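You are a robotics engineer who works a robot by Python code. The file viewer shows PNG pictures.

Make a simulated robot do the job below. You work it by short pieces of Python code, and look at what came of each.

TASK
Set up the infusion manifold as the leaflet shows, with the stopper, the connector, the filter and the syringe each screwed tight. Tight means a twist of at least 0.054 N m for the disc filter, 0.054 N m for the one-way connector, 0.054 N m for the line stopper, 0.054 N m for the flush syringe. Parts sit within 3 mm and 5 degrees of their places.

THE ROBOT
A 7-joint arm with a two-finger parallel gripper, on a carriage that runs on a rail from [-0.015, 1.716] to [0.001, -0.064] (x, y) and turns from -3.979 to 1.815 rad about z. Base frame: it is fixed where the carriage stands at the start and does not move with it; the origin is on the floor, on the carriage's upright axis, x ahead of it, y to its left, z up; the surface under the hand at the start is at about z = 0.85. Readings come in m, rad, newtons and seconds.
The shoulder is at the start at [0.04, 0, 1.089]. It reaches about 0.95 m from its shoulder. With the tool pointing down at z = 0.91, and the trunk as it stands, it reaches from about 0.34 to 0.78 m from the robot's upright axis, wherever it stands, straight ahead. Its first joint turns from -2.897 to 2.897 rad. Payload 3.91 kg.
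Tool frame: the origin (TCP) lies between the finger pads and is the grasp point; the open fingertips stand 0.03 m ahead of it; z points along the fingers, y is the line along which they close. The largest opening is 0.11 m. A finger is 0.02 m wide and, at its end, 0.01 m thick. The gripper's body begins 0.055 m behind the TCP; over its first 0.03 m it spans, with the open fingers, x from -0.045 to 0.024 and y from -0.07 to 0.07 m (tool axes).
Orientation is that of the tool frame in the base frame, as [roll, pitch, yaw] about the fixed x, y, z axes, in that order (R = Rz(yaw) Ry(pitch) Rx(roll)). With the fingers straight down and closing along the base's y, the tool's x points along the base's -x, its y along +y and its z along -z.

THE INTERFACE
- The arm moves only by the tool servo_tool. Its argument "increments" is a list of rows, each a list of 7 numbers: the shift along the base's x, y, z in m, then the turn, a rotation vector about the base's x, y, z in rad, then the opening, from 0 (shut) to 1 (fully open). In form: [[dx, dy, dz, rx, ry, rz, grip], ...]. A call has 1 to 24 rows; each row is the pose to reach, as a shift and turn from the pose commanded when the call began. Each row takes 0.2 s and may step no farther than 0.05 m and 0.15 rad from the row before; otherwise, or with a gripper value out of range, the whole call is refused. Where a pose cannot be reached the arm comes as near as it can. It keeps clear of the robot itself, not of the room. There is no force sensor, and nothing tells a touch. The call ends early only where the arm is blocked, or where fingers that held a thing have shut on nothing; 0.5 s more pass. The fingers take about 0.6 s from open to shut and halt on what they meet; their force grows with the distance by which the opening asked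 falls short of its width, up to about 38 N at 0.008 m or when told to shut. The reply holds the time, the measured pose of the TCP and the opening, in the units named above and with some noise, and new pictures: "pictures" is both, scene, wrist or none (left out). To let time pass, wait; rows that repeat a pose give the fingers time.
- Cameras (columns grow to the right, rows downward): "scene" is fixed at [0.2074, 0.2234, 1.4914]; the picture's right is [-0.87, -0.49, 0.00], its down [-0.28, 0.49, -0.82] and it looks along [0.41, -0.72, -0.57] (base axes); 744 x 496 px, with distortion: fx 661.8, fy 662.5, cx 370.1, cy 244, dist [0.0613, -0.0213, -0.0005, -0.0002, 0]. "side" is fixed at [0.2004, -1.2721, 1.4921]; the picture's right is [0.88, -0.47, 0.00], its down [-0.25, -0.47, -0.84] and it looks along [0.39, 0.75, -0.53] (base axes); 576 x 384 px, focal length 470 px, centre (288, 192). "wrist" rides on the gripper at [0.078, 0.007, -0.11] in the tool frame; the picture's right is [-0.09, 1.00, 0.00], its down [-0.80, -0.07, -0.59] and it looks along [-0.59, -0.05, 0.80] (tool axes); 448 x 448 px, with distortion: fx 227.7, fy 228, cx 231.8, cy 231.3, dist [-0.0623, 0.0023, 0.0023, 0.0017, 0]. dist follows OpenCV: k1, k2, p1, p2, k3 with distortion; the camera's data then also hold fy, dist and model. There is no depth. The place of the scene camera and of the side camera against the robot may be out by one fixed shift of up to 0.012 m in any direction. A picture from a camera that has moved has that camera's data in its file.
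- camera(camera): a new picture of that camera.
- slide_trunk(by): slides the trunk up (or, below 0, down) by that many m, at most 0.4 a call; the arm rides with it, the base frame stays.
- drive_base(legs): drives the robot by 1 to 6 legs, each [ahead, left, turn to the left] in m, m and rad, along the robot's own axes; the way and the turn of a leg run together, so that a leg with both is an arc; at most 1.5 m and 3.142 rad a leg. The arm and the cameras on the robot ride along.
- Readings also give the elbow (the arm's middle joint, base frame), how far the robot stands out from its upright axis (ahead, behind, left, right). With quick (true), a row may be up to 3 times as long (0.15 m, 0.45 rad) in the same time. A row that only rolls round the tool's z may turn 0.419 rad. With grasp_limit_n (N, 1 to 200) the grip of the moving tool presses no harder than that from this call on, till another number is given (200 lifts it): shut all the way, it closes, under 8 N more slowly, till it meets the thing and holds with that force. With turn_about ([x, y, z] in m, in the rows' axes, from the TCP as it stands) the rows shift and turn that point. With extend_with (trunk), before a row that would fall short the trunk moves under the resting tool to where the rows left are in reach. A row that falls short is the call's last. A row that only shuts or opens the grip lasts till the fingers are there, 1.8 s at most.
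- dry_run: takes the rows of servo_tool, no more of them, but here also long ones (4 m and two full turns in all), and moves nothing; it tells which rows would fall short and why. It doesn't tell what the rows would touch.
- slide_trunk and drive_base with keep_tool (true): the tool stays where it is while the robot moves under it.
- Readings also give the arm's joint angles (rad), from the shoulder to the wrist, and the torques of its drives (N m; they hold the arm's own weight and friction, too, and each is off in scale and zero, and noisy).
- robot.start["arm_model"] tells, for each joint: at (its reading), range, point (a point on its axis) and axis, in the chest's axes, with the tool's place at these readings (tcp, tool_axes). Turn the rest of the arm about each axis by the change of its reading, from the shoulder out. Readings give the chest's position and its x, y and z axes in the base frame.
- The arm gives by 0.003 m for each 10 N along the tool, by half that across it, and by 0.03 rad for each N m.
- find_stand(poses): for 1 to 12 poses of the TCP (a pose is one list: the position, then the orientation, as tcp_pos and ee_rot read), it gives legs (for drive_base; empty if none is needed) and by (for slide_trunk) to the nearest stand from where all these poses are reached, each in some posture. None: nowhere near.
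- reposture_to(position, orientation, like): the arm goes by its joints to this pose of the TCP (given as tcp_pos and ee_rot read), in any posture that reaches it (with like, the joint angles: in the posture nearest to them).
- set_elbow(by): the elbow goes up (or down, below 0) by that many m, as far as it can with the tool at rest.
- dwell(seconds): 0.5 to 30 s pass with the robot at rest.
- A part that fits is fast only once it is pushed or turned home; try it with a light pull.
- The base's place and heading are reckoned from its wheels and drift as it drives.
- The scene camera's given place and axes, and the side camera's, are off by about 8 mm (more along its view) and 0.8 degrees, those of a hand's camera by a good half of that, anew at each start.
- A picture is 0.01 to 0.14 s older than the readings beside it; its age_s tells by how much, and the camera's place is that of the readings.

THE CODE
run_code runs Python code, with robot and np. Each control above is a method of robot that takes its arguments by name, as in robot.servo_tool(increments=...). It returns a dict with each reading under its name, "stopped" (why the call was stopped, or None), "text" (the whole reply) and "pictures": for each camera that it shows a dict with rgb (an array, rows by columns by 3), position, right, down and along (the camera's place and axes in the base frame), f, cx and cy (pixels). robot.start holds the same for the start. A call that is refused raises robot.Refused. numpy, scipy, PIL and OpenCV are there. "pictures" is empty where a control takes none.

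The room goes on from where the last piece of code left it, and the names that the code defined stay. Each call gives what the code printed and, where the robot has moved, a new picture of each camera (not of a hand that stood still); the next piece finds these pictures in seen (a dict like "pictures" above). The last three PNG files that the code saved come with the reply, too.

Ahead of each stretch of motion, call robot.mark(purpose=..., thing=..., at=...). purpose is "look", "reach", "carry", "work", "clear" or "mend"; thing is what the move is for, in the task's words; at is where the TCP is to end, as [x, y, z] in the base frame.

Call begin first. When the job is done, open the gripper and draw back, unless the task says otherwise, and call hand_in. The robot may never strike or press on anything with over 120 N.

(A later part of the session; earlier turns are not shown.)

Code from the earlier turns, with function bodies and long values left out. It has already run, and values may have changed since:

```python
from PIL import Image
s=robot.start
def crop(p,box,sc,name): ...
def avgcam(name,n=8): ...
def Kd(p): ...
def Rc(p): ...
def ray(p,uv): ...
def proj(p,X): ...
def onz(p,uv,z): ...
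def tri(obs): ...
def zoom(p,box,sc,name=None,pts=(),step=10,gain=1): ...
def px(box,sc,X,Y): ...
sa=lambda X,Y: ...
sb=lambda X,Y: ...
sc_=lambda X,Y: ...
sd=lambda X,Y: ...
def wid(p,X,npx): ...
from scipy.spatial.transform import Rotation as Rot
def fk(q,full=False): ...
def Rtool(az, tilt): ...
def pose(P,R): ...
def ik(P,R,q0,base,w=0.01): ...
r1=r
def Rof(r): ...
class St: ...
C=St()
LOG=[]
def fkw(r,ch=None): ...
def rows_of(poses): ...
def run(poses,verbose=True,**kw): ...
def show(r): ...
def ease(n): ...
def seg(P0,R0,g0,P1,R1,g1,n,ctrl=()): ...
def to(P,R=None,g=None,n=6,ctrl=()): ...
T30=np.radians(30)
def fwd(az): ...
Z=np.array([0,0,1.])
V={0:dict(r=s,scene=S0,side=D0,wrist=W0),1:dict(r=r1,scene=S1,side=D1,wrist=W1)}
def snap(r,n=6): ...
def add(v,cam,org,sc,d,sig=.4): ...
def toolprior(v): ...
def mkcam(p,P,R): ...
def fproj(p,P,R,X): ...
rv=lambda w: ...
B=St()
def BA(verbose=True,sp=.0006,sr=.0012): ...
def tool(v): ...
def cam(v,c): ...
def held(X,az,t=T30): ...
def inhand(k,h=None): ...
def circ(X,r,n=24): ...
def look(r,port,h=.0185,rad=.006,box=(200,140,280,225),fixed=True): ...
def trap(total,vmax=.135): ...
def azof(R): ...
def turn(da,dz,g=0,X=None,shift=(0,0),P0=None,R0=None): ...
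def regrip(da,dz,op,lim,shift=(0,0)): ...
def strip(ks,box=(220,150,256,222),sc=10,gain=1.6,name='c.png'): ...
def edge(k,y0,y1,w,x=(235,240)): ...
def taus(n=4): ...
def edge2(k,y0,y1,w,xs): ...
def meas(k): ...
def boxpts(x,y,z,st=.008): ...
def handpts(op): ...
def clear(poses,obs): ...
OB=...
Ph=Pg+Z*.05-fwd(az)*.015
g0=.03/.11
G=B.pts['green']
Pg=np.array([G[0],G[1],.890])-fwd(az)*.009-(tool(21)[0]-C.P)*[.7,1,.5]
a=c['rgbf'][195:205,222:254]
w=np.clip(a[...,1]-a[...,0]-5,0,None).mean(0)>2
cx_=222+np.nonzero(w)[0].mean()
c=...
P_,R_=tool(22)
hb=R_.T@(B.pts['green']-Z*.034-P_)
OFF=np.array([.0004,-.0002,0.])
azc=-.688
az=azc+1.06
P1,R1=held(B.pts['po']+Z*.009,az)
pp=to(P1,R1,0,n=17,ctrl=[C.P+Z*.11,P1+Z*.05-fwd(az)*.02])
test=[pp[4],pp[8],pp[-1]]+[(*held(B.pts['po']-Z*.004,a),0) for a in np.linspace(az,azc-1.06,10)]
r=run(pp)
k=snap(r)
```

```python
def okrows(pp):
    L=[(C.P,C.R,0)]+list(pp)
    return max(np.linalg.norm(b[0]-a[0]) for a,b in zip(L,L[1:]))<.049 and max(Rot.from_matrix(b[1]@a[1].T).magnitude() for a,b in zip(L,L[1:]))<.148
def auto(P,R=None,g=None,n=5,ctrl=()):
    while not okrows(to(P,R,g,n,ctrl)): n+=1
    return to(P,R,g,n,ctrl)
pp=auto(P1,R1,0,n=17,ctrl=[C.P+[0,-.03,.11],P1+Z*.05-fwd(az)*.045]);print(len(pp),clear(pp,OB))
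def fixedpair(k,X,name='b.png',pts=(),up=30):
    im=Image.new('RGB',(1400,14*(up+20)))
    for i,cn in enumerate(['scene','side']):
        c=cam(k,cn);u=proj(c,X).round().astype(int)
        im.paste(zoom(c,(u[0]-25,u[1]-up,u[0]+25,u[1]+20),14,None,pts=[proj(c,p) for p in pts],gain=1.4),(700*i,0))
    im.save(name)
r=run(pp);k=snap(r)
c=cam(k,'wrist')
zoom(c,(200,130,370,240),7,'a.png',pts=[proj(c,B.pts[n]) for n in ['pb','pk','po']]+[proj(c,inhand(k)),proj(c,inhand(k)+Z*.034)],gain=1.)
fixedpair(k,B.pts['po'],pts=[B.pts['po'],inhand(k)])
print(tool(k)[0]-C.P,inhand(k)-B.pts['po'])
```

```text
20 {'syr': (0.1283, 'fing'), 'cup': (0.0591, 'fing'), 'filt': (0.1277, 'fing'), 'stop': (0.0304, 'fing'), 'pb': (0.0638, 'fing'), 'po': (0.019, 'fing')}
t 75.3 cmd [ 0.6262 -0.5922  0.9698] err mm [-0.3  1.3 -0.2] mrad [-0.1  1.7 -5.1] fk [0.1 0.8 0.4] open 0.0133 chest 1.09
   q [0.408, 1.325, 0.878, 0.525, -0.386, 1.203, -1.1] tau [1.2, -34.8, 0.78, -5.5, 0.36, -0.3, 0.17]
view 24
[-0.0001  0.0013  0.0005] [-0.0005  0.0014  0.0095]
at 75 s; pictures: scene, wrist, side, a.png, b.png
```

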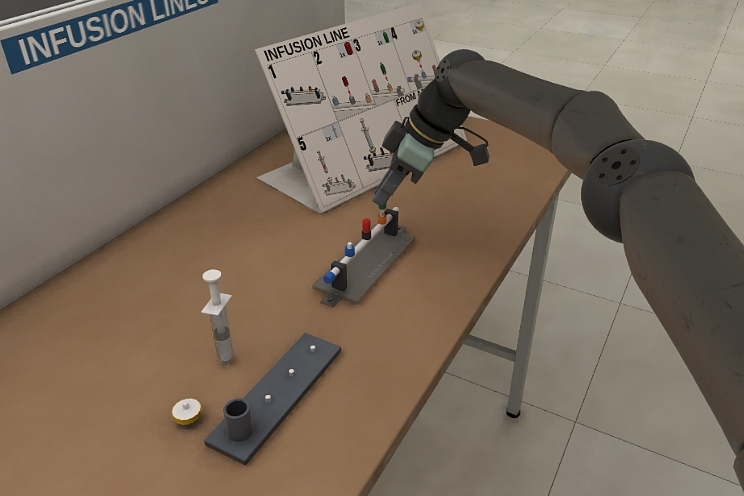

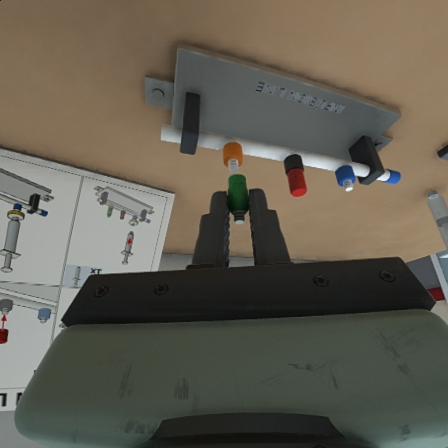

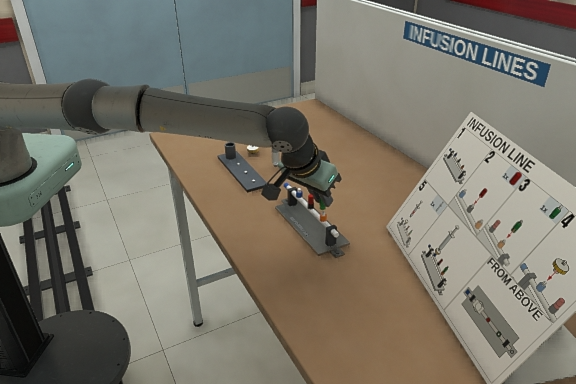

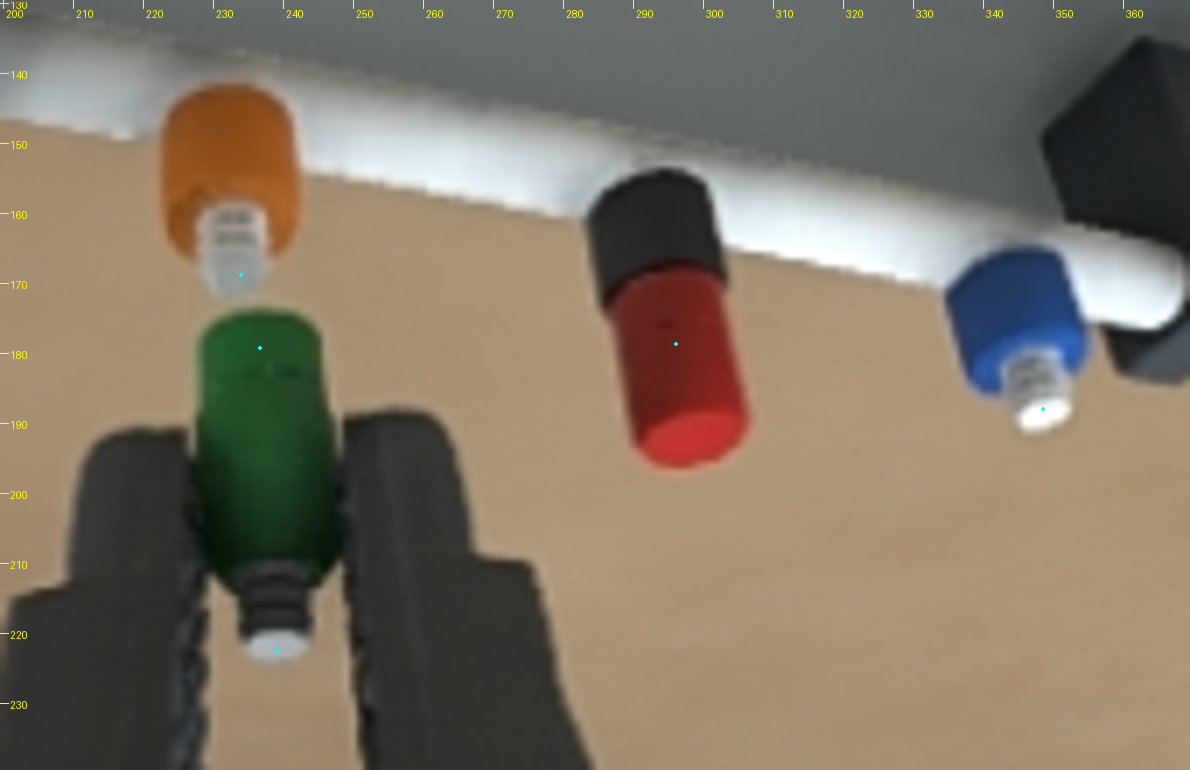

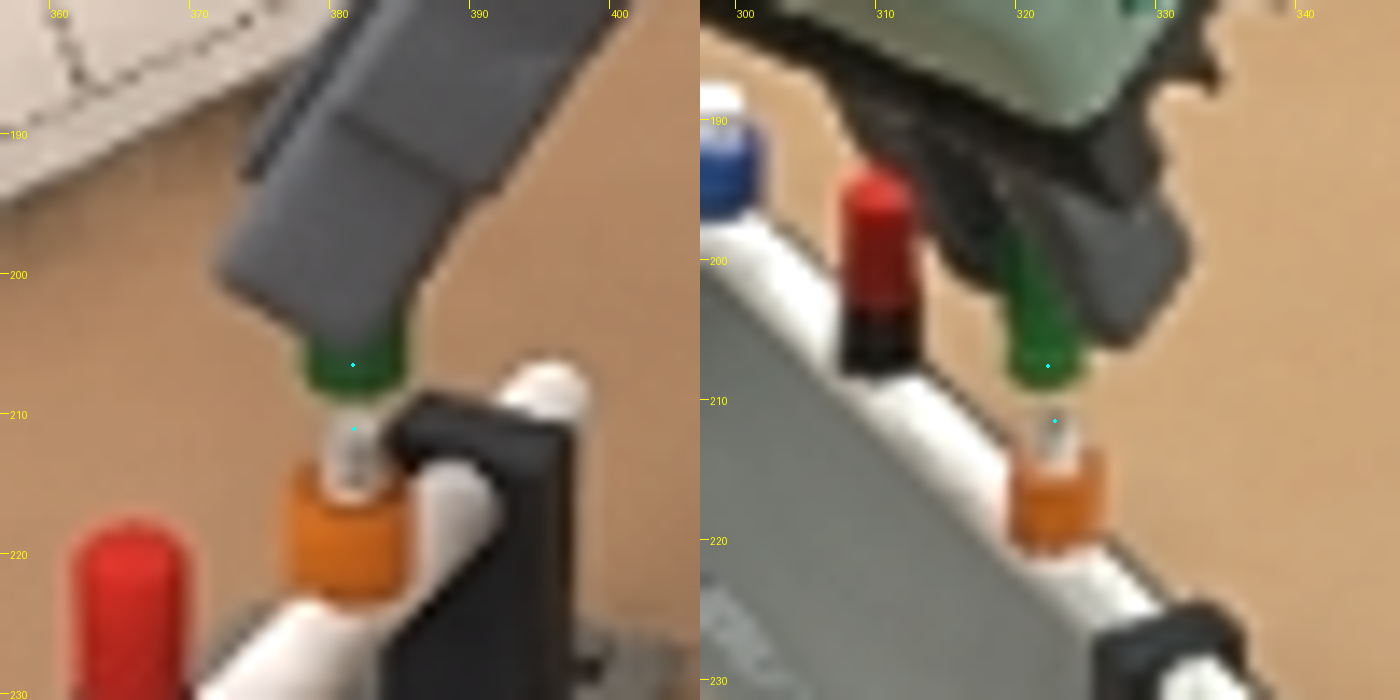

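```python
add(24,'wrist',(200,130),7,{'po':(235,278),'pb':(1042,414)},.3)
BA(False,sp=.0008,sr=.002);print(inhand(24)-B.pts['po'])
left=lambda az:fwd(az+np.pi/2)
d=fwd(az)*.0002-left(az)*.0021
r=run(to(C.P+d-Z*.0128,None,0,n=6,ctrl=[C.P+d*1.1-Z*.002,C.P+d-Z*.006]))
k=look(r,'po',h=.034,rad=.0033,box=(200,140,280,230))
```

```text
[-0.0009  0.0019  0.0091]
t 76.7 cmd [ 0.6272 -0.5941  0.957 ] err mm [0.  1.2 1.8] mrad [-0.4 -2.7  2.8] fk [-0.6 -0.5  1.5] open 0.0133 chest 1.0901
   q [0.398, 1.353, 0.876, 0.49, -0.384, 1.208, -1.124] tau [2.35, -31.29, -0.07, -3.97, -0.12, 0.2, 0.07]
view 25
part-port mm [ 0.5 -0.6 -1.5] tool-cmd [0.2 0.8 2.1]
at 77 s; pictures: scene, wrist, side, a.png, b.png
```

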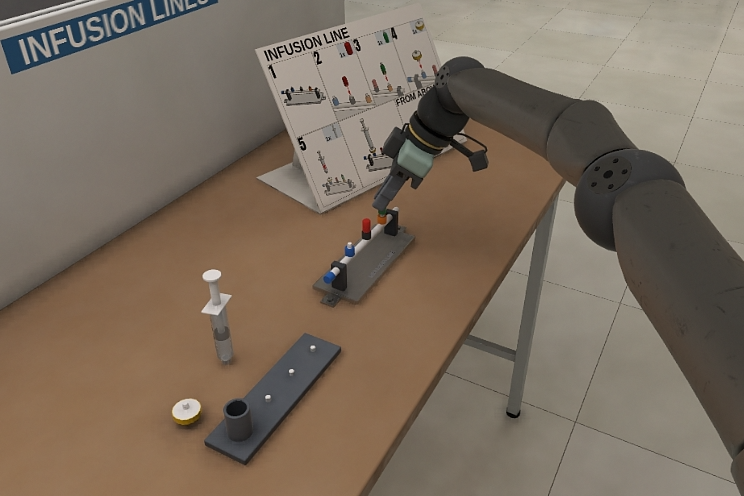

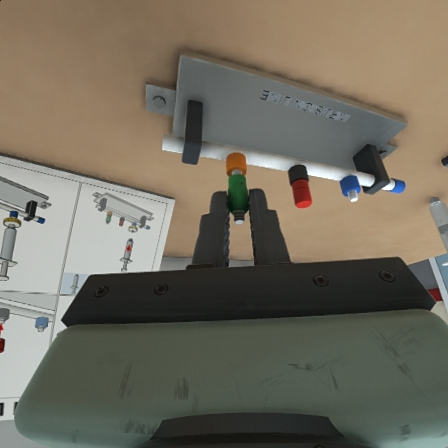

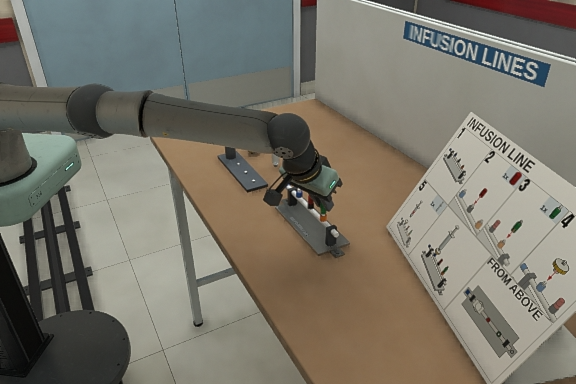

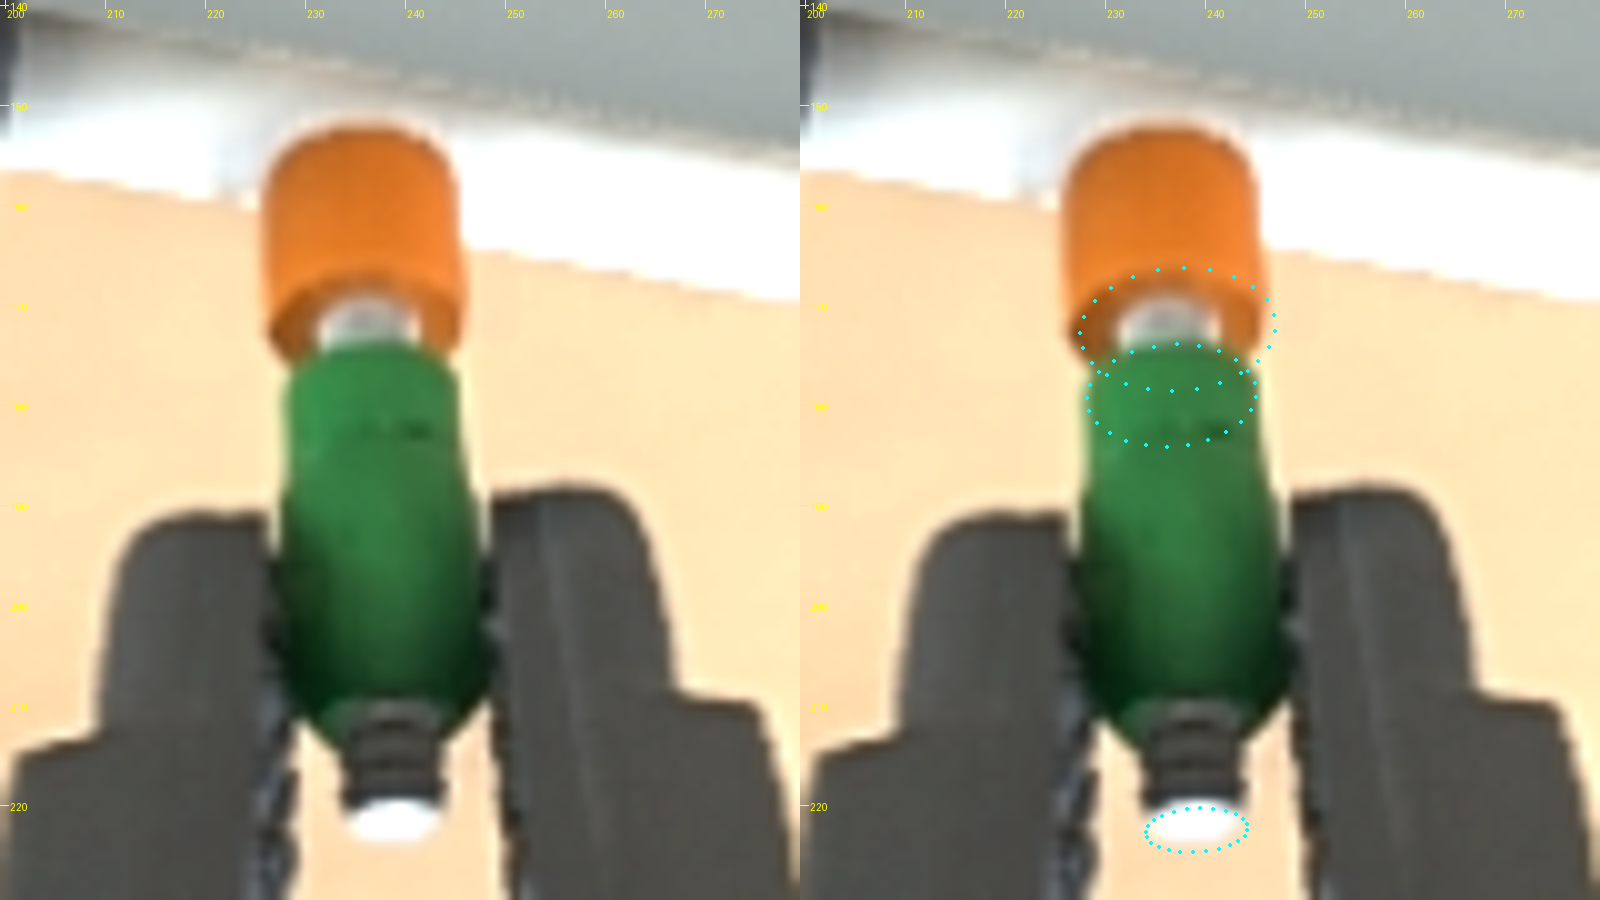

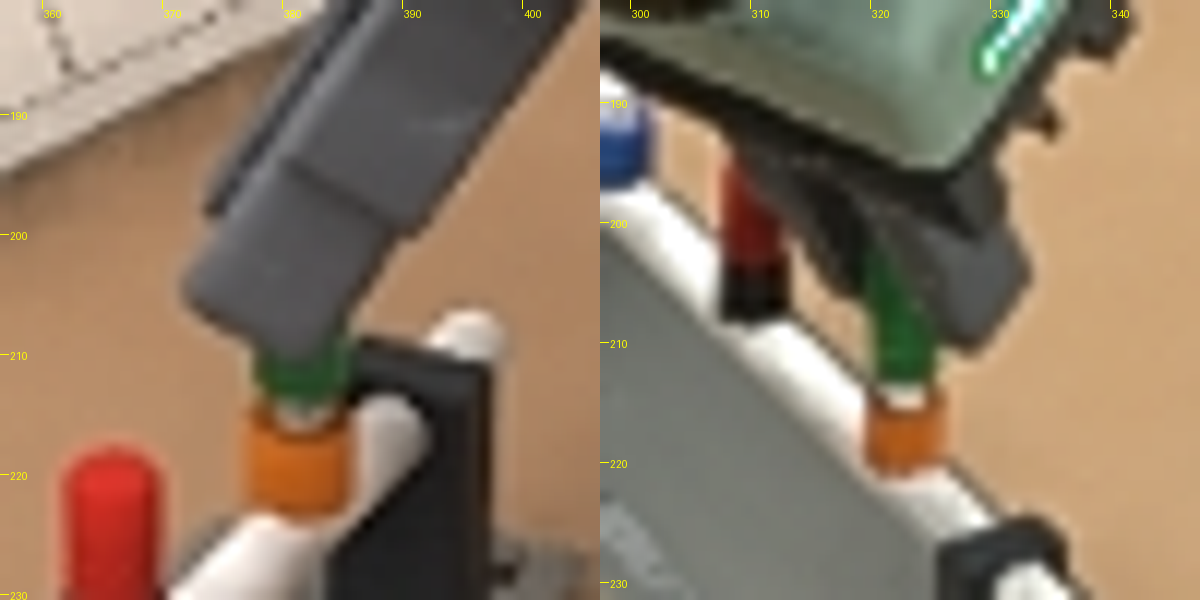

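```python
pp=turn(-2.12,-.0008,shift=(-.0002,.001))
robot.mark(purpose='work',thing='one-way connector',at=list(map(float,pp[-1][0])))
r=run(pp)
k=look(r,'po',h=.034,rad=.0033,box=(200,140,280,230))
def measg(k):
    e0=edge2(k,146,164,[0,0,-1],range(230,243));e1=edge2(k,166,184,[-1,1,0],range(231,243))
    print(k,round(e0,2),round(e1-e0,2));return e1-e0
measg(25);measg(k);print(r['elbow'])
```

```text
t 80.8 cmd [ 0.6367 -0.5812  0.9562] err mm [-0.1 -0.3  1. ] mrad [-6.8 -1.9  0.2] fk [-0.4 -0.8  2. ] open 0.0133 chest 1.0897
   q [-0.098, 1.253, -0.178, 0.534, -0.349, 1.173, 1.302] tau [2.28, -31.01, -3.76, -5.41, -0.24, 0.46, 0.13]
view 26
part-port mm [ 1.1 -2.8 -2.3] tool-cmd [ 1.  -2.   2.1]
25 152.61 19.28
26 153.92 19.83
[0.3536, -0.2796, 1.1718]
at 81 s; pictures: scene, wrist, side, a.png, b.png
```

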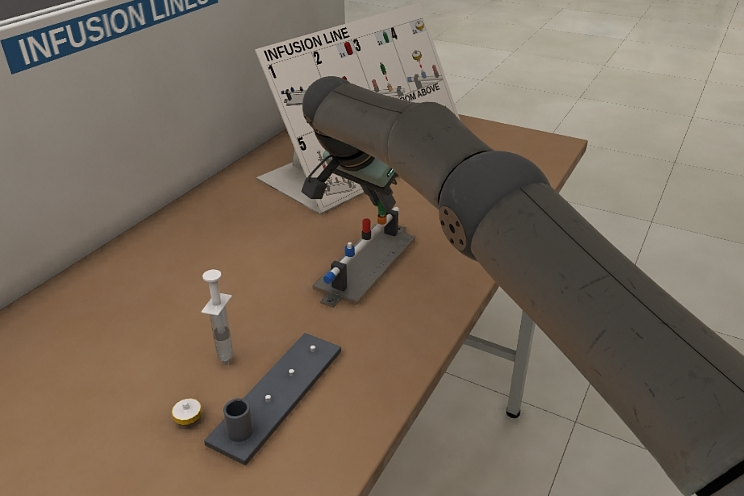

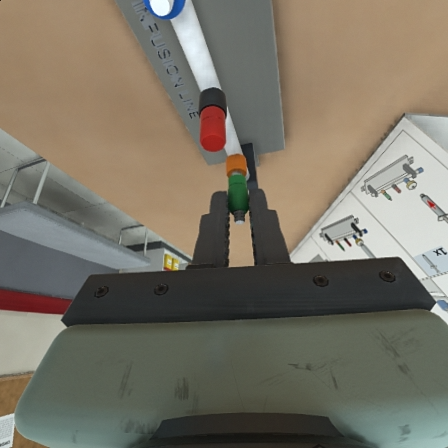

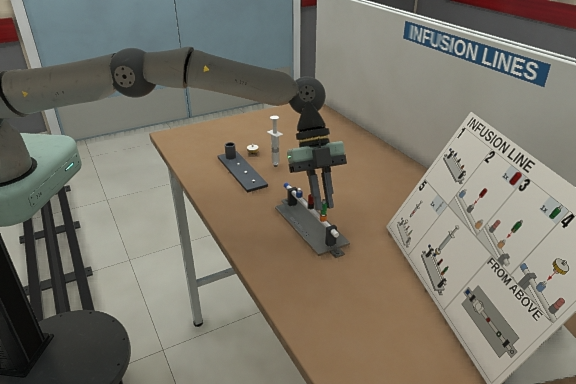

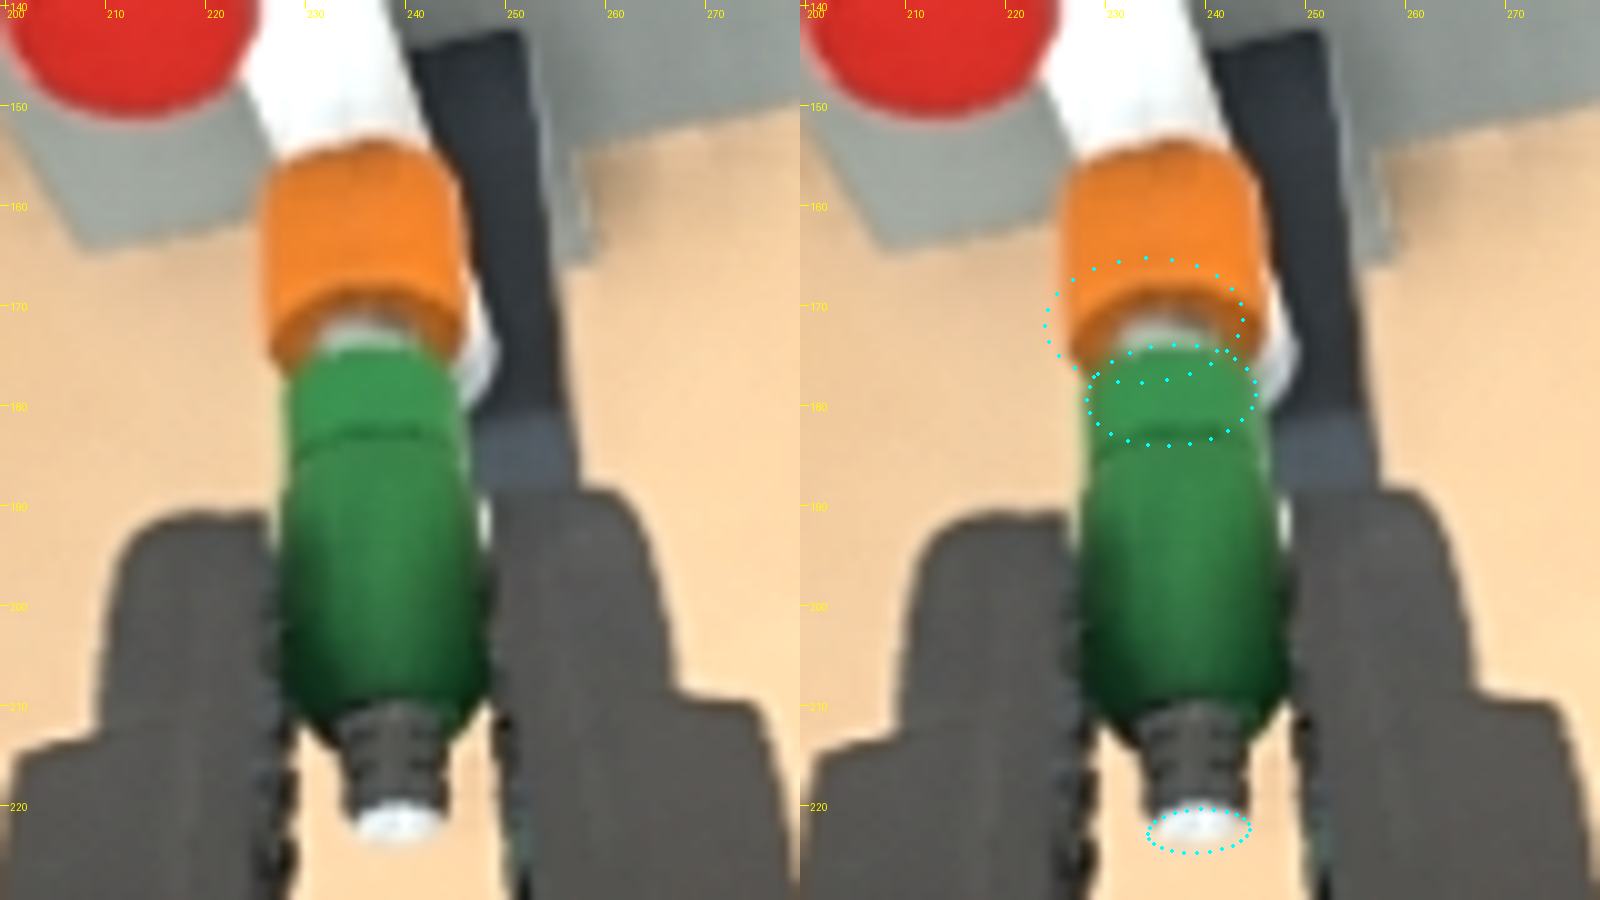

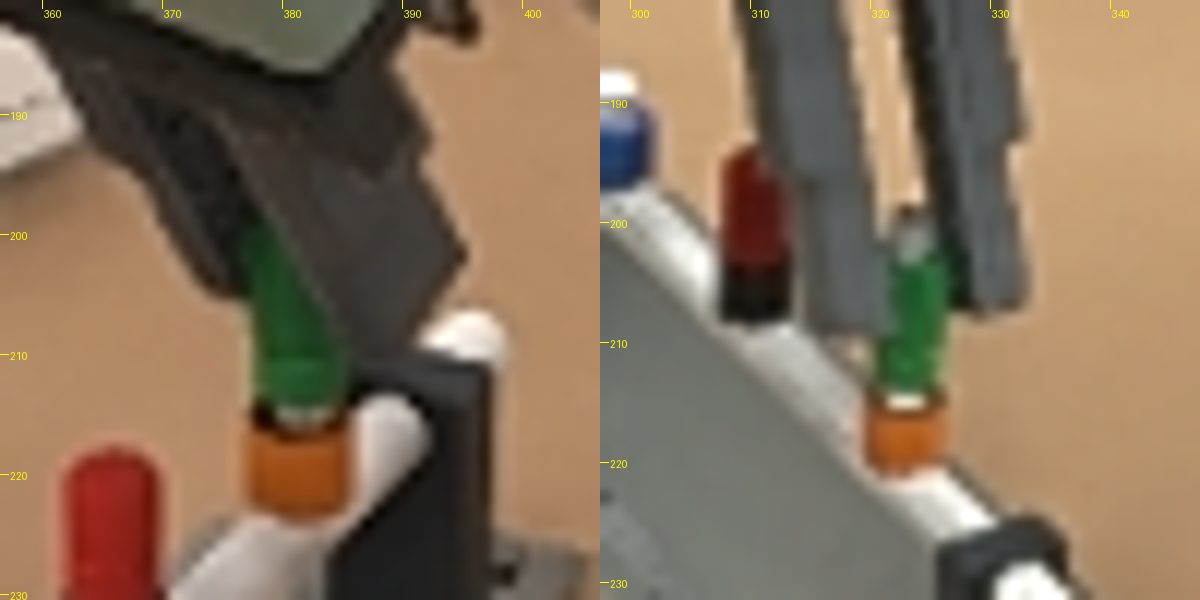

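```python
def cross(k,y0,y1,w,xs,frac=.5):
    out=[]
    for x in xs:
        a=V[k]['wrist']['rgbf'][y0:y1,x];v=(a@np.array(w,float))/a.sum(1);th=v[-3:].mean()*frac;i=np.nonzero(v<th)[0].max()
        out.append(y0+i+(th-v[i])/(v[i+1]-v[i]))
    return np.mean(out)
def measg(k):
    e0=edge2(k,146,166,[0,0,-1],range(230,243));e1=cross(k,166,184,[-1,1,0],range(231,243))
    print(k,round(e0,2),round(e1-e0,2));return e1-e0
measg(25);last=measg(26);ks=[25,26]
for dz in [.0012,0,0]:
    regrip(2.12,dz,.027,12)
    r=run(turn(-2.12,-.0010));k=snap(r);m=measg(k);ks.append(k)
    if not(0.8<last-m<1.9): break
    last=m
strip(ks,box=(220,145,256,230),sc=8,gain=1.3)
```

```text
25 152.61 22.06
26 153.92 20.91
t 85.3 cmd [ 0.627  -0.5931  0.9574] err mm [ 0.5  0.7 -0.2] mrad [ 1.4  0.1 -0.6] fk [0.2 0.1 1.2] open 0.0265 chest 1.0901
   q [0.401, 1.347, 0.874, 0.506, -0.384, 1.199, -1.115] tau [0.79, -34.62, 1.13, -5.32, 0.43, -0.16, 0.11]
t 86.5 cmd [ 0.627  -0.5931  0.9574] err mm [ 0.6  0.2 -0.3] mrad [ 1.4  0.1 -0.6] fk [-0.8 -1.4  0.4] open 0.0134 chest 1.0901
   q [0.4, 1.351, 0.874, 0.497, -0.384, 1.204, -1.119] tau [0.37, -34.34, 0.96, -4.85, 0.45, -0.06, 0.08]
t 90.5 cmd [ 0.6367 -0.5812  0.9564] err mm [-0.1  0.7  1.4] mrad [ 1.6  5.5 -2.9] fk [-0.1 -0.4  1.3] open 0.0134 chest 1.0898
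   q [-0.093, 1.267, -0.169, 0.504, -0.349, 1.196, 1.292] tau [1.94, -36.66, -3.51, -7.25, -0.49, -0.14, 0.12]
view 27
27 154.98 19.64
t 94.9 cmd [ 0.627  -0.5931  0.9564] err mm [ 0.4 -0.   1.1] mrad [-2.8 -1.5  0.8] fk [-0.4 -0.8  1.1] open 0.0275 chest 1.0897
   q [0.405, 1.344, 0.867, 0.515, -0.375, 1.19, -1.119] tau [1.37, -35.64, 0.78, -4.83, 0.35, -0.32, 0.17]
t 96.3 cmd [ 0.627  -0.5931  0.9564] err mm [-0.6  0.5  0.7] mrad [-2.8 -1.5 -1.2] fk [-1.1 -1.1 -0.1] open 0.0135 chest 1.0897
   q [0.405, 1.346, 0.866, 0.513, -0.374, 1.192, -1.121] tau [0.74, -34.82, 0.92, -5.13, 0.41, -0.05, 0.11]
t 100.4 cmd [ 0.6367 -0.5812  0.9554] err mm [0.9 0.8 0.6] mrad [ 2.1  2.8 -2.4] fk [ 0.4 -0.2  1.6] open 0.0135 chest 1.0895
   q [-0.091, 1.265, -0.159, 0.508, -0.358, 1.192, 1.299] tau [2.14, -33.71, -3.43, -6.23, -0.47, 0.03, 0.06]
view 28
28 156.51 18.26
t 104.9 cmd [ 0.627  -0.5931  0.9554] err mm [-0.2  1.1 -0.2] mrad [-2.3 -0.3 -0.7] fk [-0.9 -0.2 -1.3] open 0.0276 chest 1.0888
   q [0.405, 1.349, 0.874, 0.513, -0.384, 1.194, -1.119] tau [0.65, -34.85, 0.68, -4.79, 0.4, -0.29, 0.17]
t 106.2 cmd [ 0.627  -0.5931  0.9554] err mm [ 0.1  0.6 -0.5] mrad [-4.4 -2.1 -0.2] fk [-0.4 -0.  -1.3] open 0.0137 chest 1.0889
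   q [0.407, 1.347, 0.874, 0.52, -0.384, 1.187, -1.117] tau [0.78, -34.59, 1.07, -4.08, 0.45, 0.35, 0.17]
t 110.1 cmd [ 0.6367 -0.5812  0.9544] err mm [-0.8  0.6 -0.1] mrad [0.1 3.1 1.6] fk [-0.  -0.3 -0.4] open 0.0134 chest 1.0883
   q [-0.086, 1.269, -0.138, 0.504, -0.382, 1.197, 1.3] tau [1.1, -37.0, -2.96, -7.35, -0.31, -0.17, 0.13]
view 29
29 157.74 17.23
at 110 s; pictures: scene, wrist, side, c.png
```

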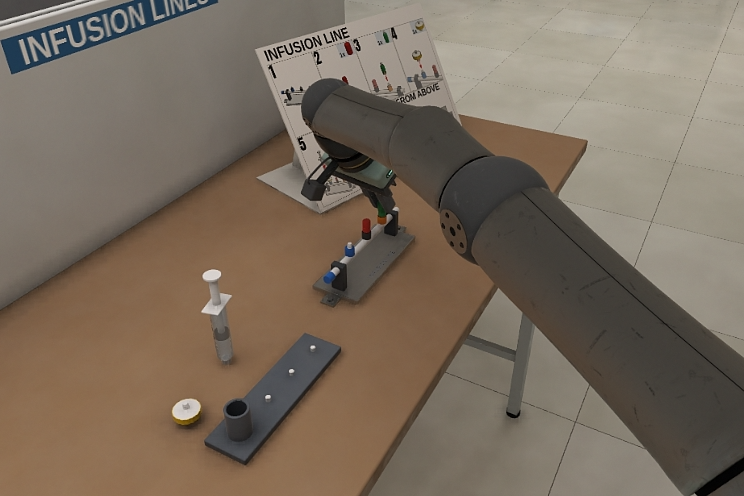

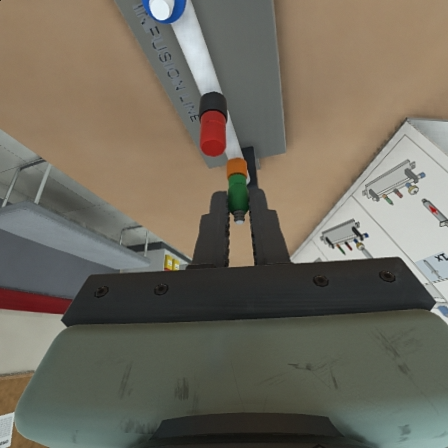

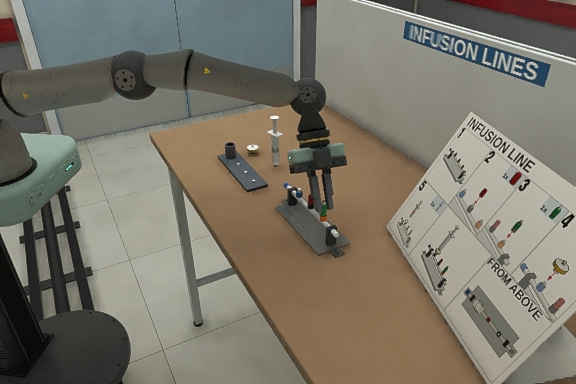

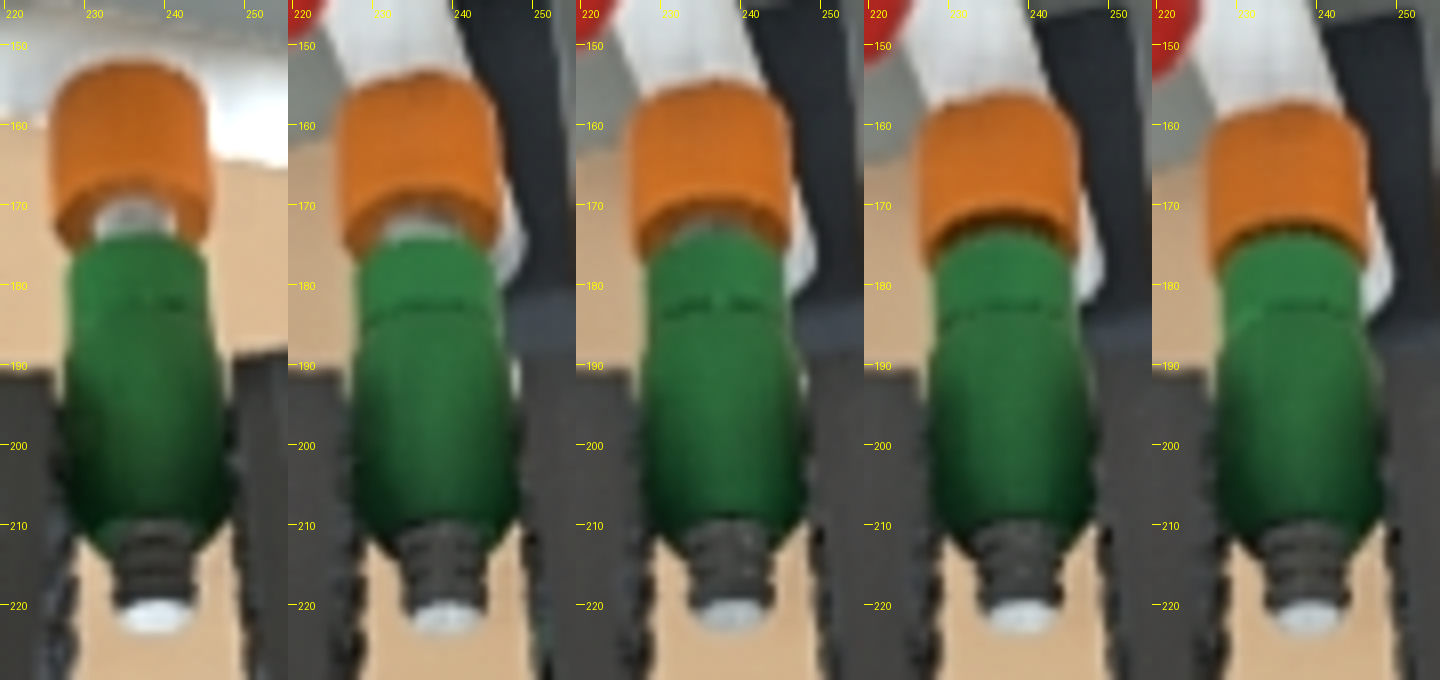

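```python
r=regrip(2.12,0,.027,18);k0=snap(r)
r=run(turn(-2.16,-.0008));k=snap(r);measg(29);measg(k0);measg(k)
strip([28,29,k0,k],box=(220,145,256,230),sc=10,gain=1.3)
for j in [25,26,27,28,29,k0,k]:
    e0=edge2(j,146,166,[0,0,-1],range(230,243));e2=edge2(j,214,224,[0,0,1],range(236,242));print(j,round(e2-e0,2))
```

```text
t 114.5 cmd [ 0.627  -0.5931  0.9544] err mm [-0.9  0.6 -0.5] mrad [-1.9 -1.2  0.3] fk [-0.5  0.4 -1.5] open 0.0272 chest 1.0883
   q [0.41, 1.353, 0.897, 0.518, -0.407, 1.192, -1.115] tau [1.06, -36.08, 1.08, -5.21, 0.41, -0.25, 0.19]
t 116.1 cmd [ 0.627  -0.5931  0.9544] err mm [-0.8  0.2 -0.1] mrad [-3.6 -4.  -4.2] fk [-0.5  0.4 -1.6] open 0.0129 chest 1.0884
   q [0.412, 1.351, 0.895, 0.524, -0.405, 1.187, -1.112] tau [0.34, -33.75, 1.07, -4.53, 0.44, 0.4, 0.18]
view 30
t 120.0 cmd [ 0.6371 -0.5813  0.9536] err mm [-0.2  1.1  1.3] mrad [-4.2  1.4  4.1] fk [-0.5 -0.1 -0.6] open 0.0129 chest 1.0883
   q [-0.087, 1.292, -0.145, 0.461, -0.379, 1.229, 1.333] tau [2.32, -34.29, -3.5, -6.26, -0.47, 0.01, 0.18]
view 31
29 157.74 17.23
30 157.75 17.3
31 158.52 16.72
25 67.16
26 66.3
27 64.81
28 63.4
29 62.38
30 62.19
31 61.55
at 120 s; pictures: scene, wrist, side, c.png
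```

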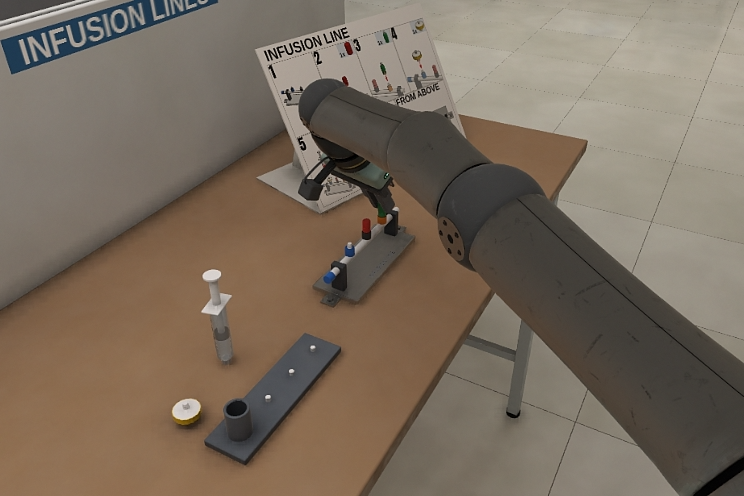

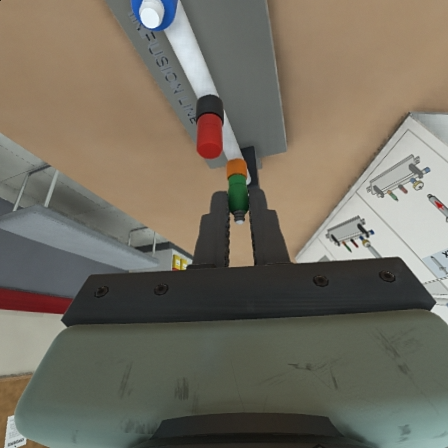

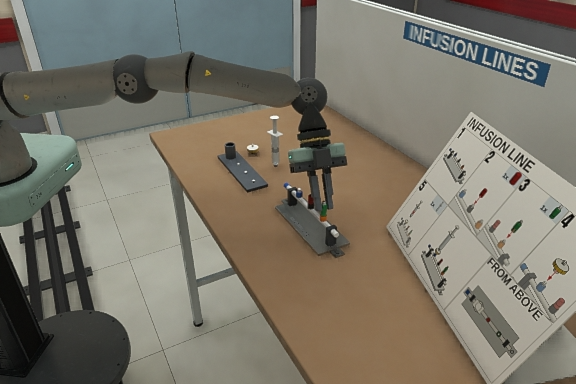

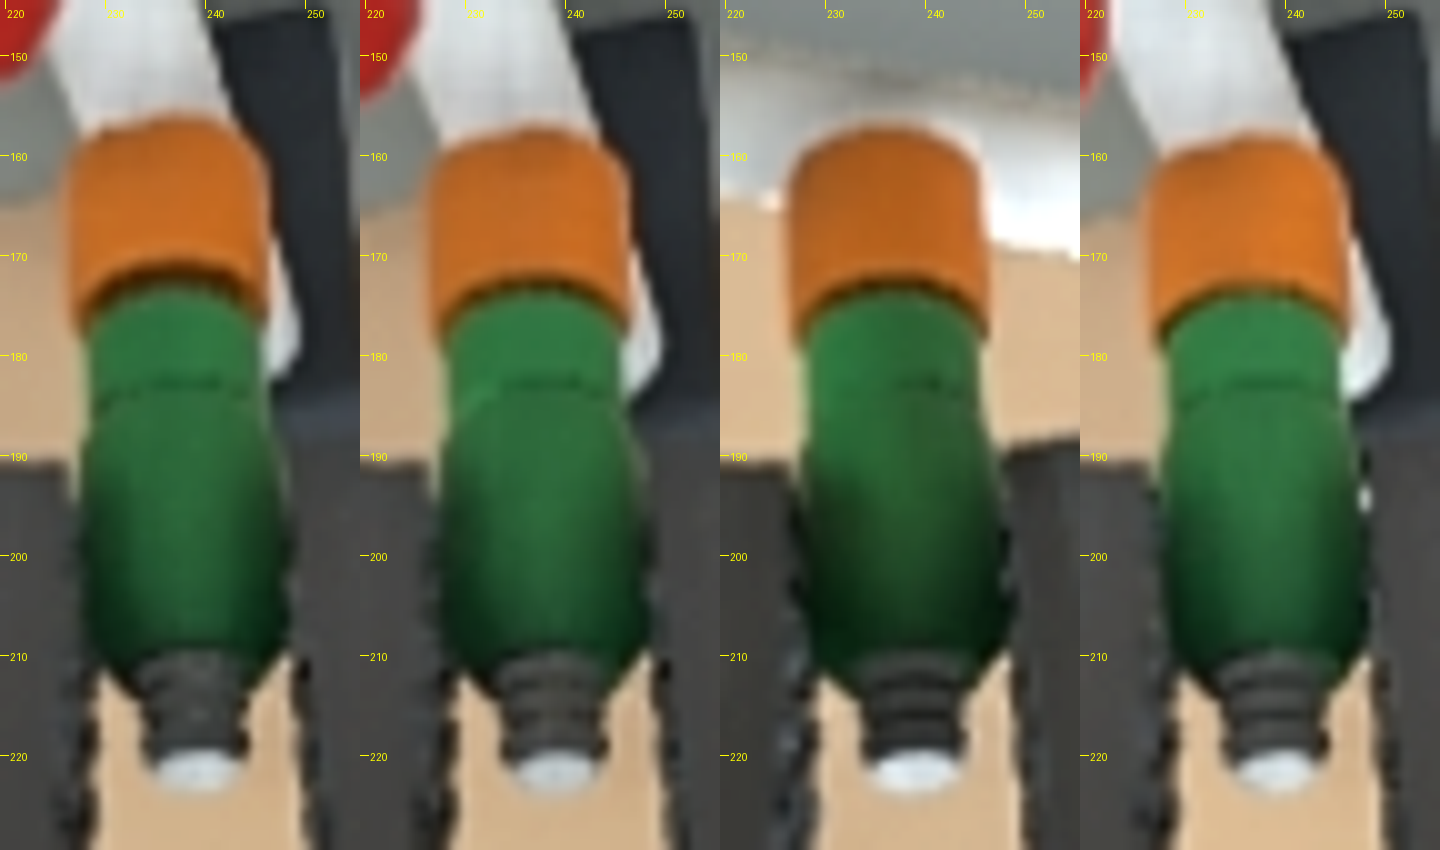

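```python
T_=taus(3)
# wrench from the joint torques: gravity model fitted on the free readings
free=[x for x in LOG if x['opening']>.02]+[LOG[2],LOG[3],s,r1]
print(np.mean([x['joint torques'][6] for x in free]),np.std([x['joint torques'][6] for x in free]))
for j in [26,27,28,29,31]:
    a=V[j]['side']['rgbf'][209:219,321:325];b=V[j]['scene']['rgbf'][210:220,379:385]
    print(j,((a[...,0]-a[...,1])/a.sum(2)).mean(1).round(2),((b[...,0]-b[...,1])/b.sum(2)).mean(1).round(2))
```

```text
[[  2.38 -33.27  -3.44  -6.21  -0.4    0.19   0.18]
 [  2.29 -33.09  -3.69  -6.25  -0.4    0.21   0.17]
 [  2.36 -33.03  -3.55  -6.16  -0.41   0.19   0.17]] 
mean [  2.3433 -33.13    -3.56    -6.2067  -0.4033   0.1967   0.1733]
0.13941176470588235 0.027964386644716975
26 [-0.19 -0.24 -0.26 -0.24 -0.21 -0.06  0.05  0.2   0.23  0.28] [-0.3  -0.24 -0.27 -0.23 -0.13  0.03  0.23  0.32  0.26  0.31]
27 [-0.18 -0.22 -0.26 -0.27 -0.24 -0.09  0.04  0.21  0.23  0.28] [-0.23 -0.28 -0.24 -0.25 -0.18 -0.04  0.19  0.3   0.26  0.31]
28 [-0.2  -0.21 -0.25 -0.28 -0.26 -0.19 -0.01  0.24  0.22  0.28] [-0.26 -0.29 -0.27 -0.28 -0.25 -0.13  0.14  0.31  0.26  0.3 ]
29 [-0.19 -0.19 -0.24 -0.27 -0.26 -0.23 -0.08  0.17  0.21  0.28] [-0.24 -0.26 -0.29 -0.27 -0.26 -0.18 -0.    0.24  0.25  0.31]
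31 [-0.21 -0.22 -0.26 -0.28 -0.28 -0.23 -0.09  0.13  0.21  0.28] [-0.2  -0.23 -0.26 -0.26 -0.26 -0.2  -0.06  0.19  0.23  0.3 ]
at 122 s; pictures: scene, wrist, side
```

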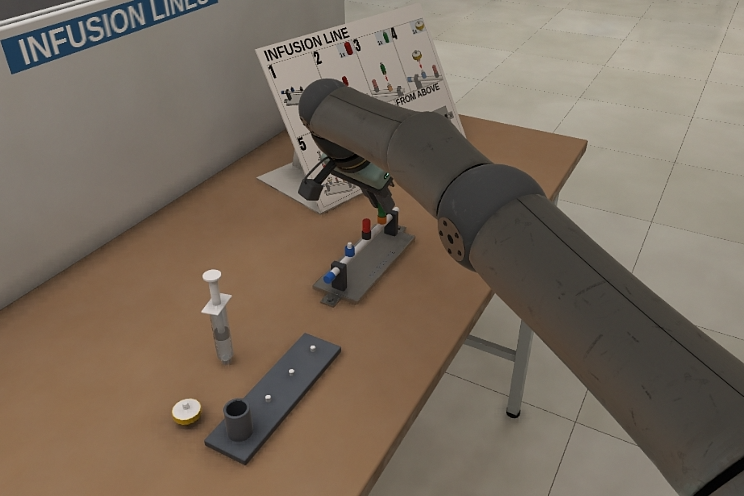

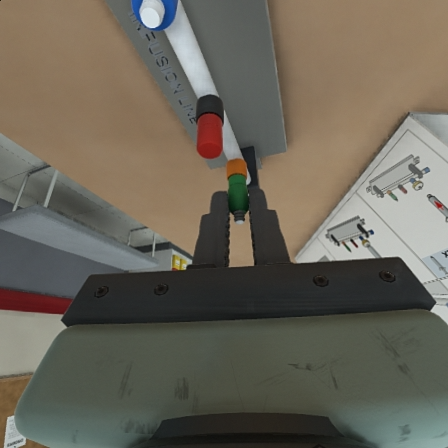

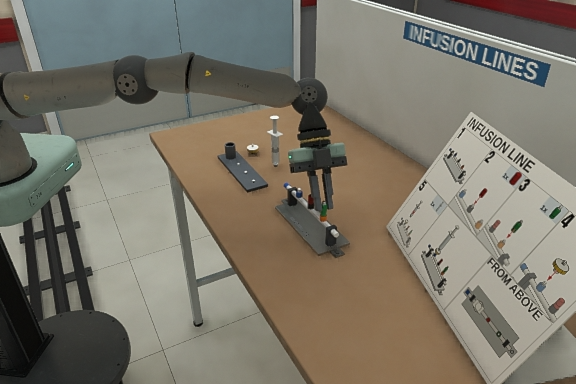

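```python
k=snap(LOG[-1],16)
ks=[25,26,27,28,29,30,31,k]
ims=[]
for j in ks:
    a=V[j]['wrist']['rgbf'][206:226,230:248].mean(2);m=a[5:12,5:12].mean()
    ims.append(np.clip((a/m-.5)*255,0,255));print(j,(a[3:14,7:11].mean(1)/m).round(2))
im=np.vstack([np.hstack(ims[:4]),np.hstack(ims[4:])]).astype(np.uint8)
Image.fromarray(im).resize((im.shape[1]*18,im.shape[0]*18),Image.BICUBIC).save('a.png')
zoom(V[15]['wrist'],(285,120,330,170),16,'b.png')
```

```text
view 32
25 [0.64 1.34 1.33 0.76 0.96 1.16 0.99 0.8  1.1  1.   1.15]
26 [0.6  0.97 1.21 1.08 1.03 1.07 1.08 1.03 1.09 1.1  1.06]
27 [0.47 1.12 1.12 1.03 1.   1.01 1.01 1.01 0.97 0.92 0.95]
28 [0.57 1.01 1.15 1.16 1.07 1.02 1.03 1.09 1.01 0.97 0.99]
29 [0.58 0.97 1.2  1.02 0.93 1.11 1.1  0.95 1.1  1.1  1.06]
30 [0.62 1.1  1.29 0.94 0.79 1.2  1.1  0.69 1.07 1.04 1.09]
31 [0.69 1.06 1.24 0.97 0.86 1.19 1.12 0.76 1.11 1.13 1.09]
32 [0.67 1.05 1.25 0.97 0.86 1.18 1.12 0.78 1.1  1.13 1.09]
at 122 s; pictures: a.png, b.png
```

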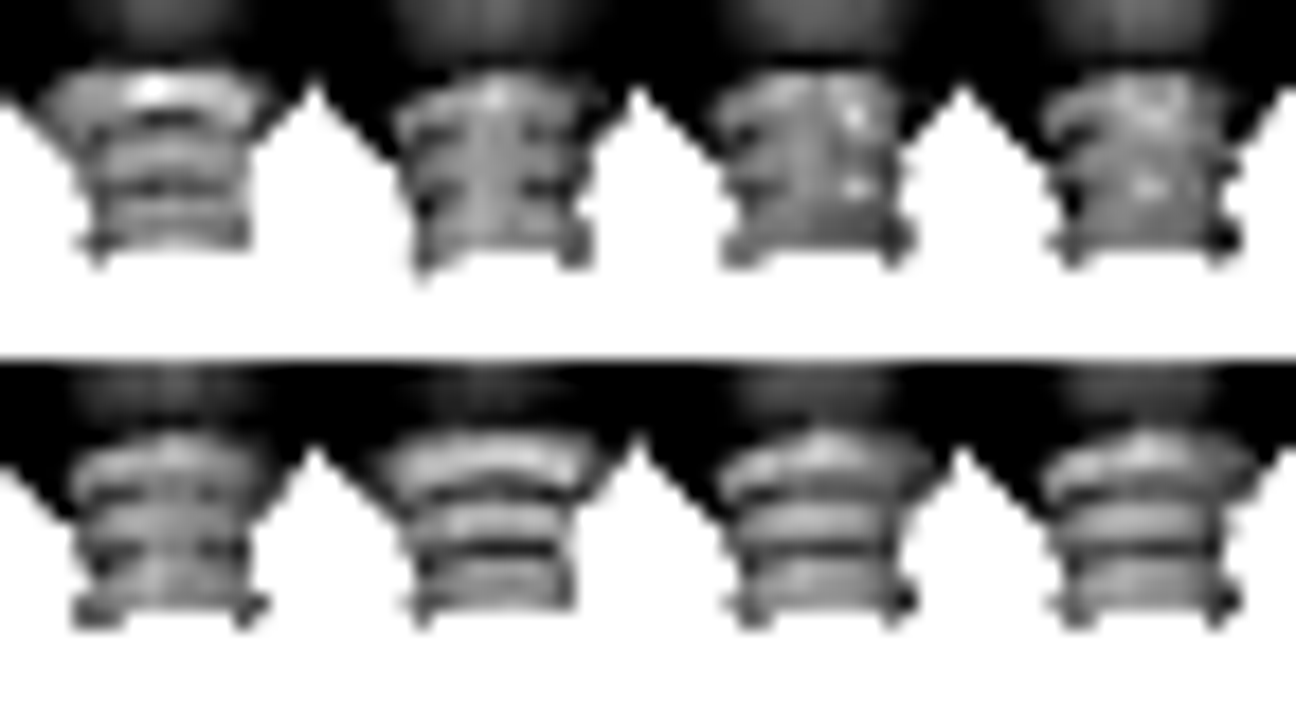

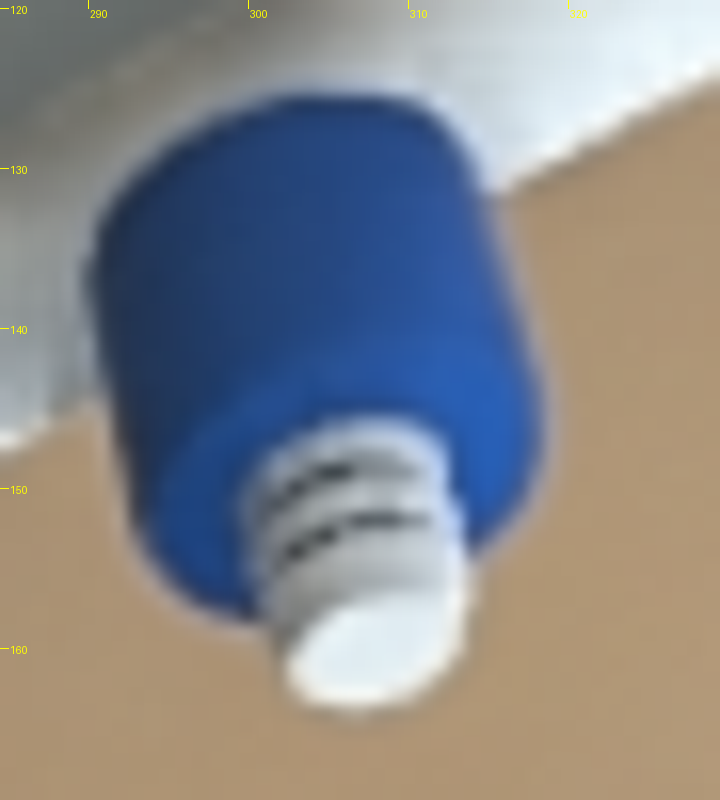

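```python
def nudge(da,n=2,**kw):
    X=C.P+C.R@hb
    return run([(X+rv([0,0,da*u])@(C.P-X),rv([0,0,da*u])@C.R,0) for u in np.arange(1,n+1)/n],**kw)
r=nudge(-.035);T_=taus(2)
k=snap(r);measg(k)
```

```text
t 122.4 cmd [ 0.6374 -0.5813  0.9536] err mm [-0.2  0.9  1.3] mrad [0.7 0.3 0.1] fk [-0.5 -0.5  0.1] open 0.0129 chest 1.0883
   q [-0.08, 1.344, -0.145, 0.351, -0.372, 1.3, 1.342] tau [2.54, -33.72, -3.49, -6.08, -0.39, 0.17, 0.19]
[[  2.83 -33.29  -3.33  -6.21  -0.43   0.26   0.21]
 [  2.79 -33.18  -3.46  -6.03  -0.44   0.24   0.19]] 
mean [  2.81  -33.235  -3.395  -6.12   -0.435   0.25    0.2  ]
view 33
33 158.55 16.7
at 123 s; pictures: scene, wrist, side
```

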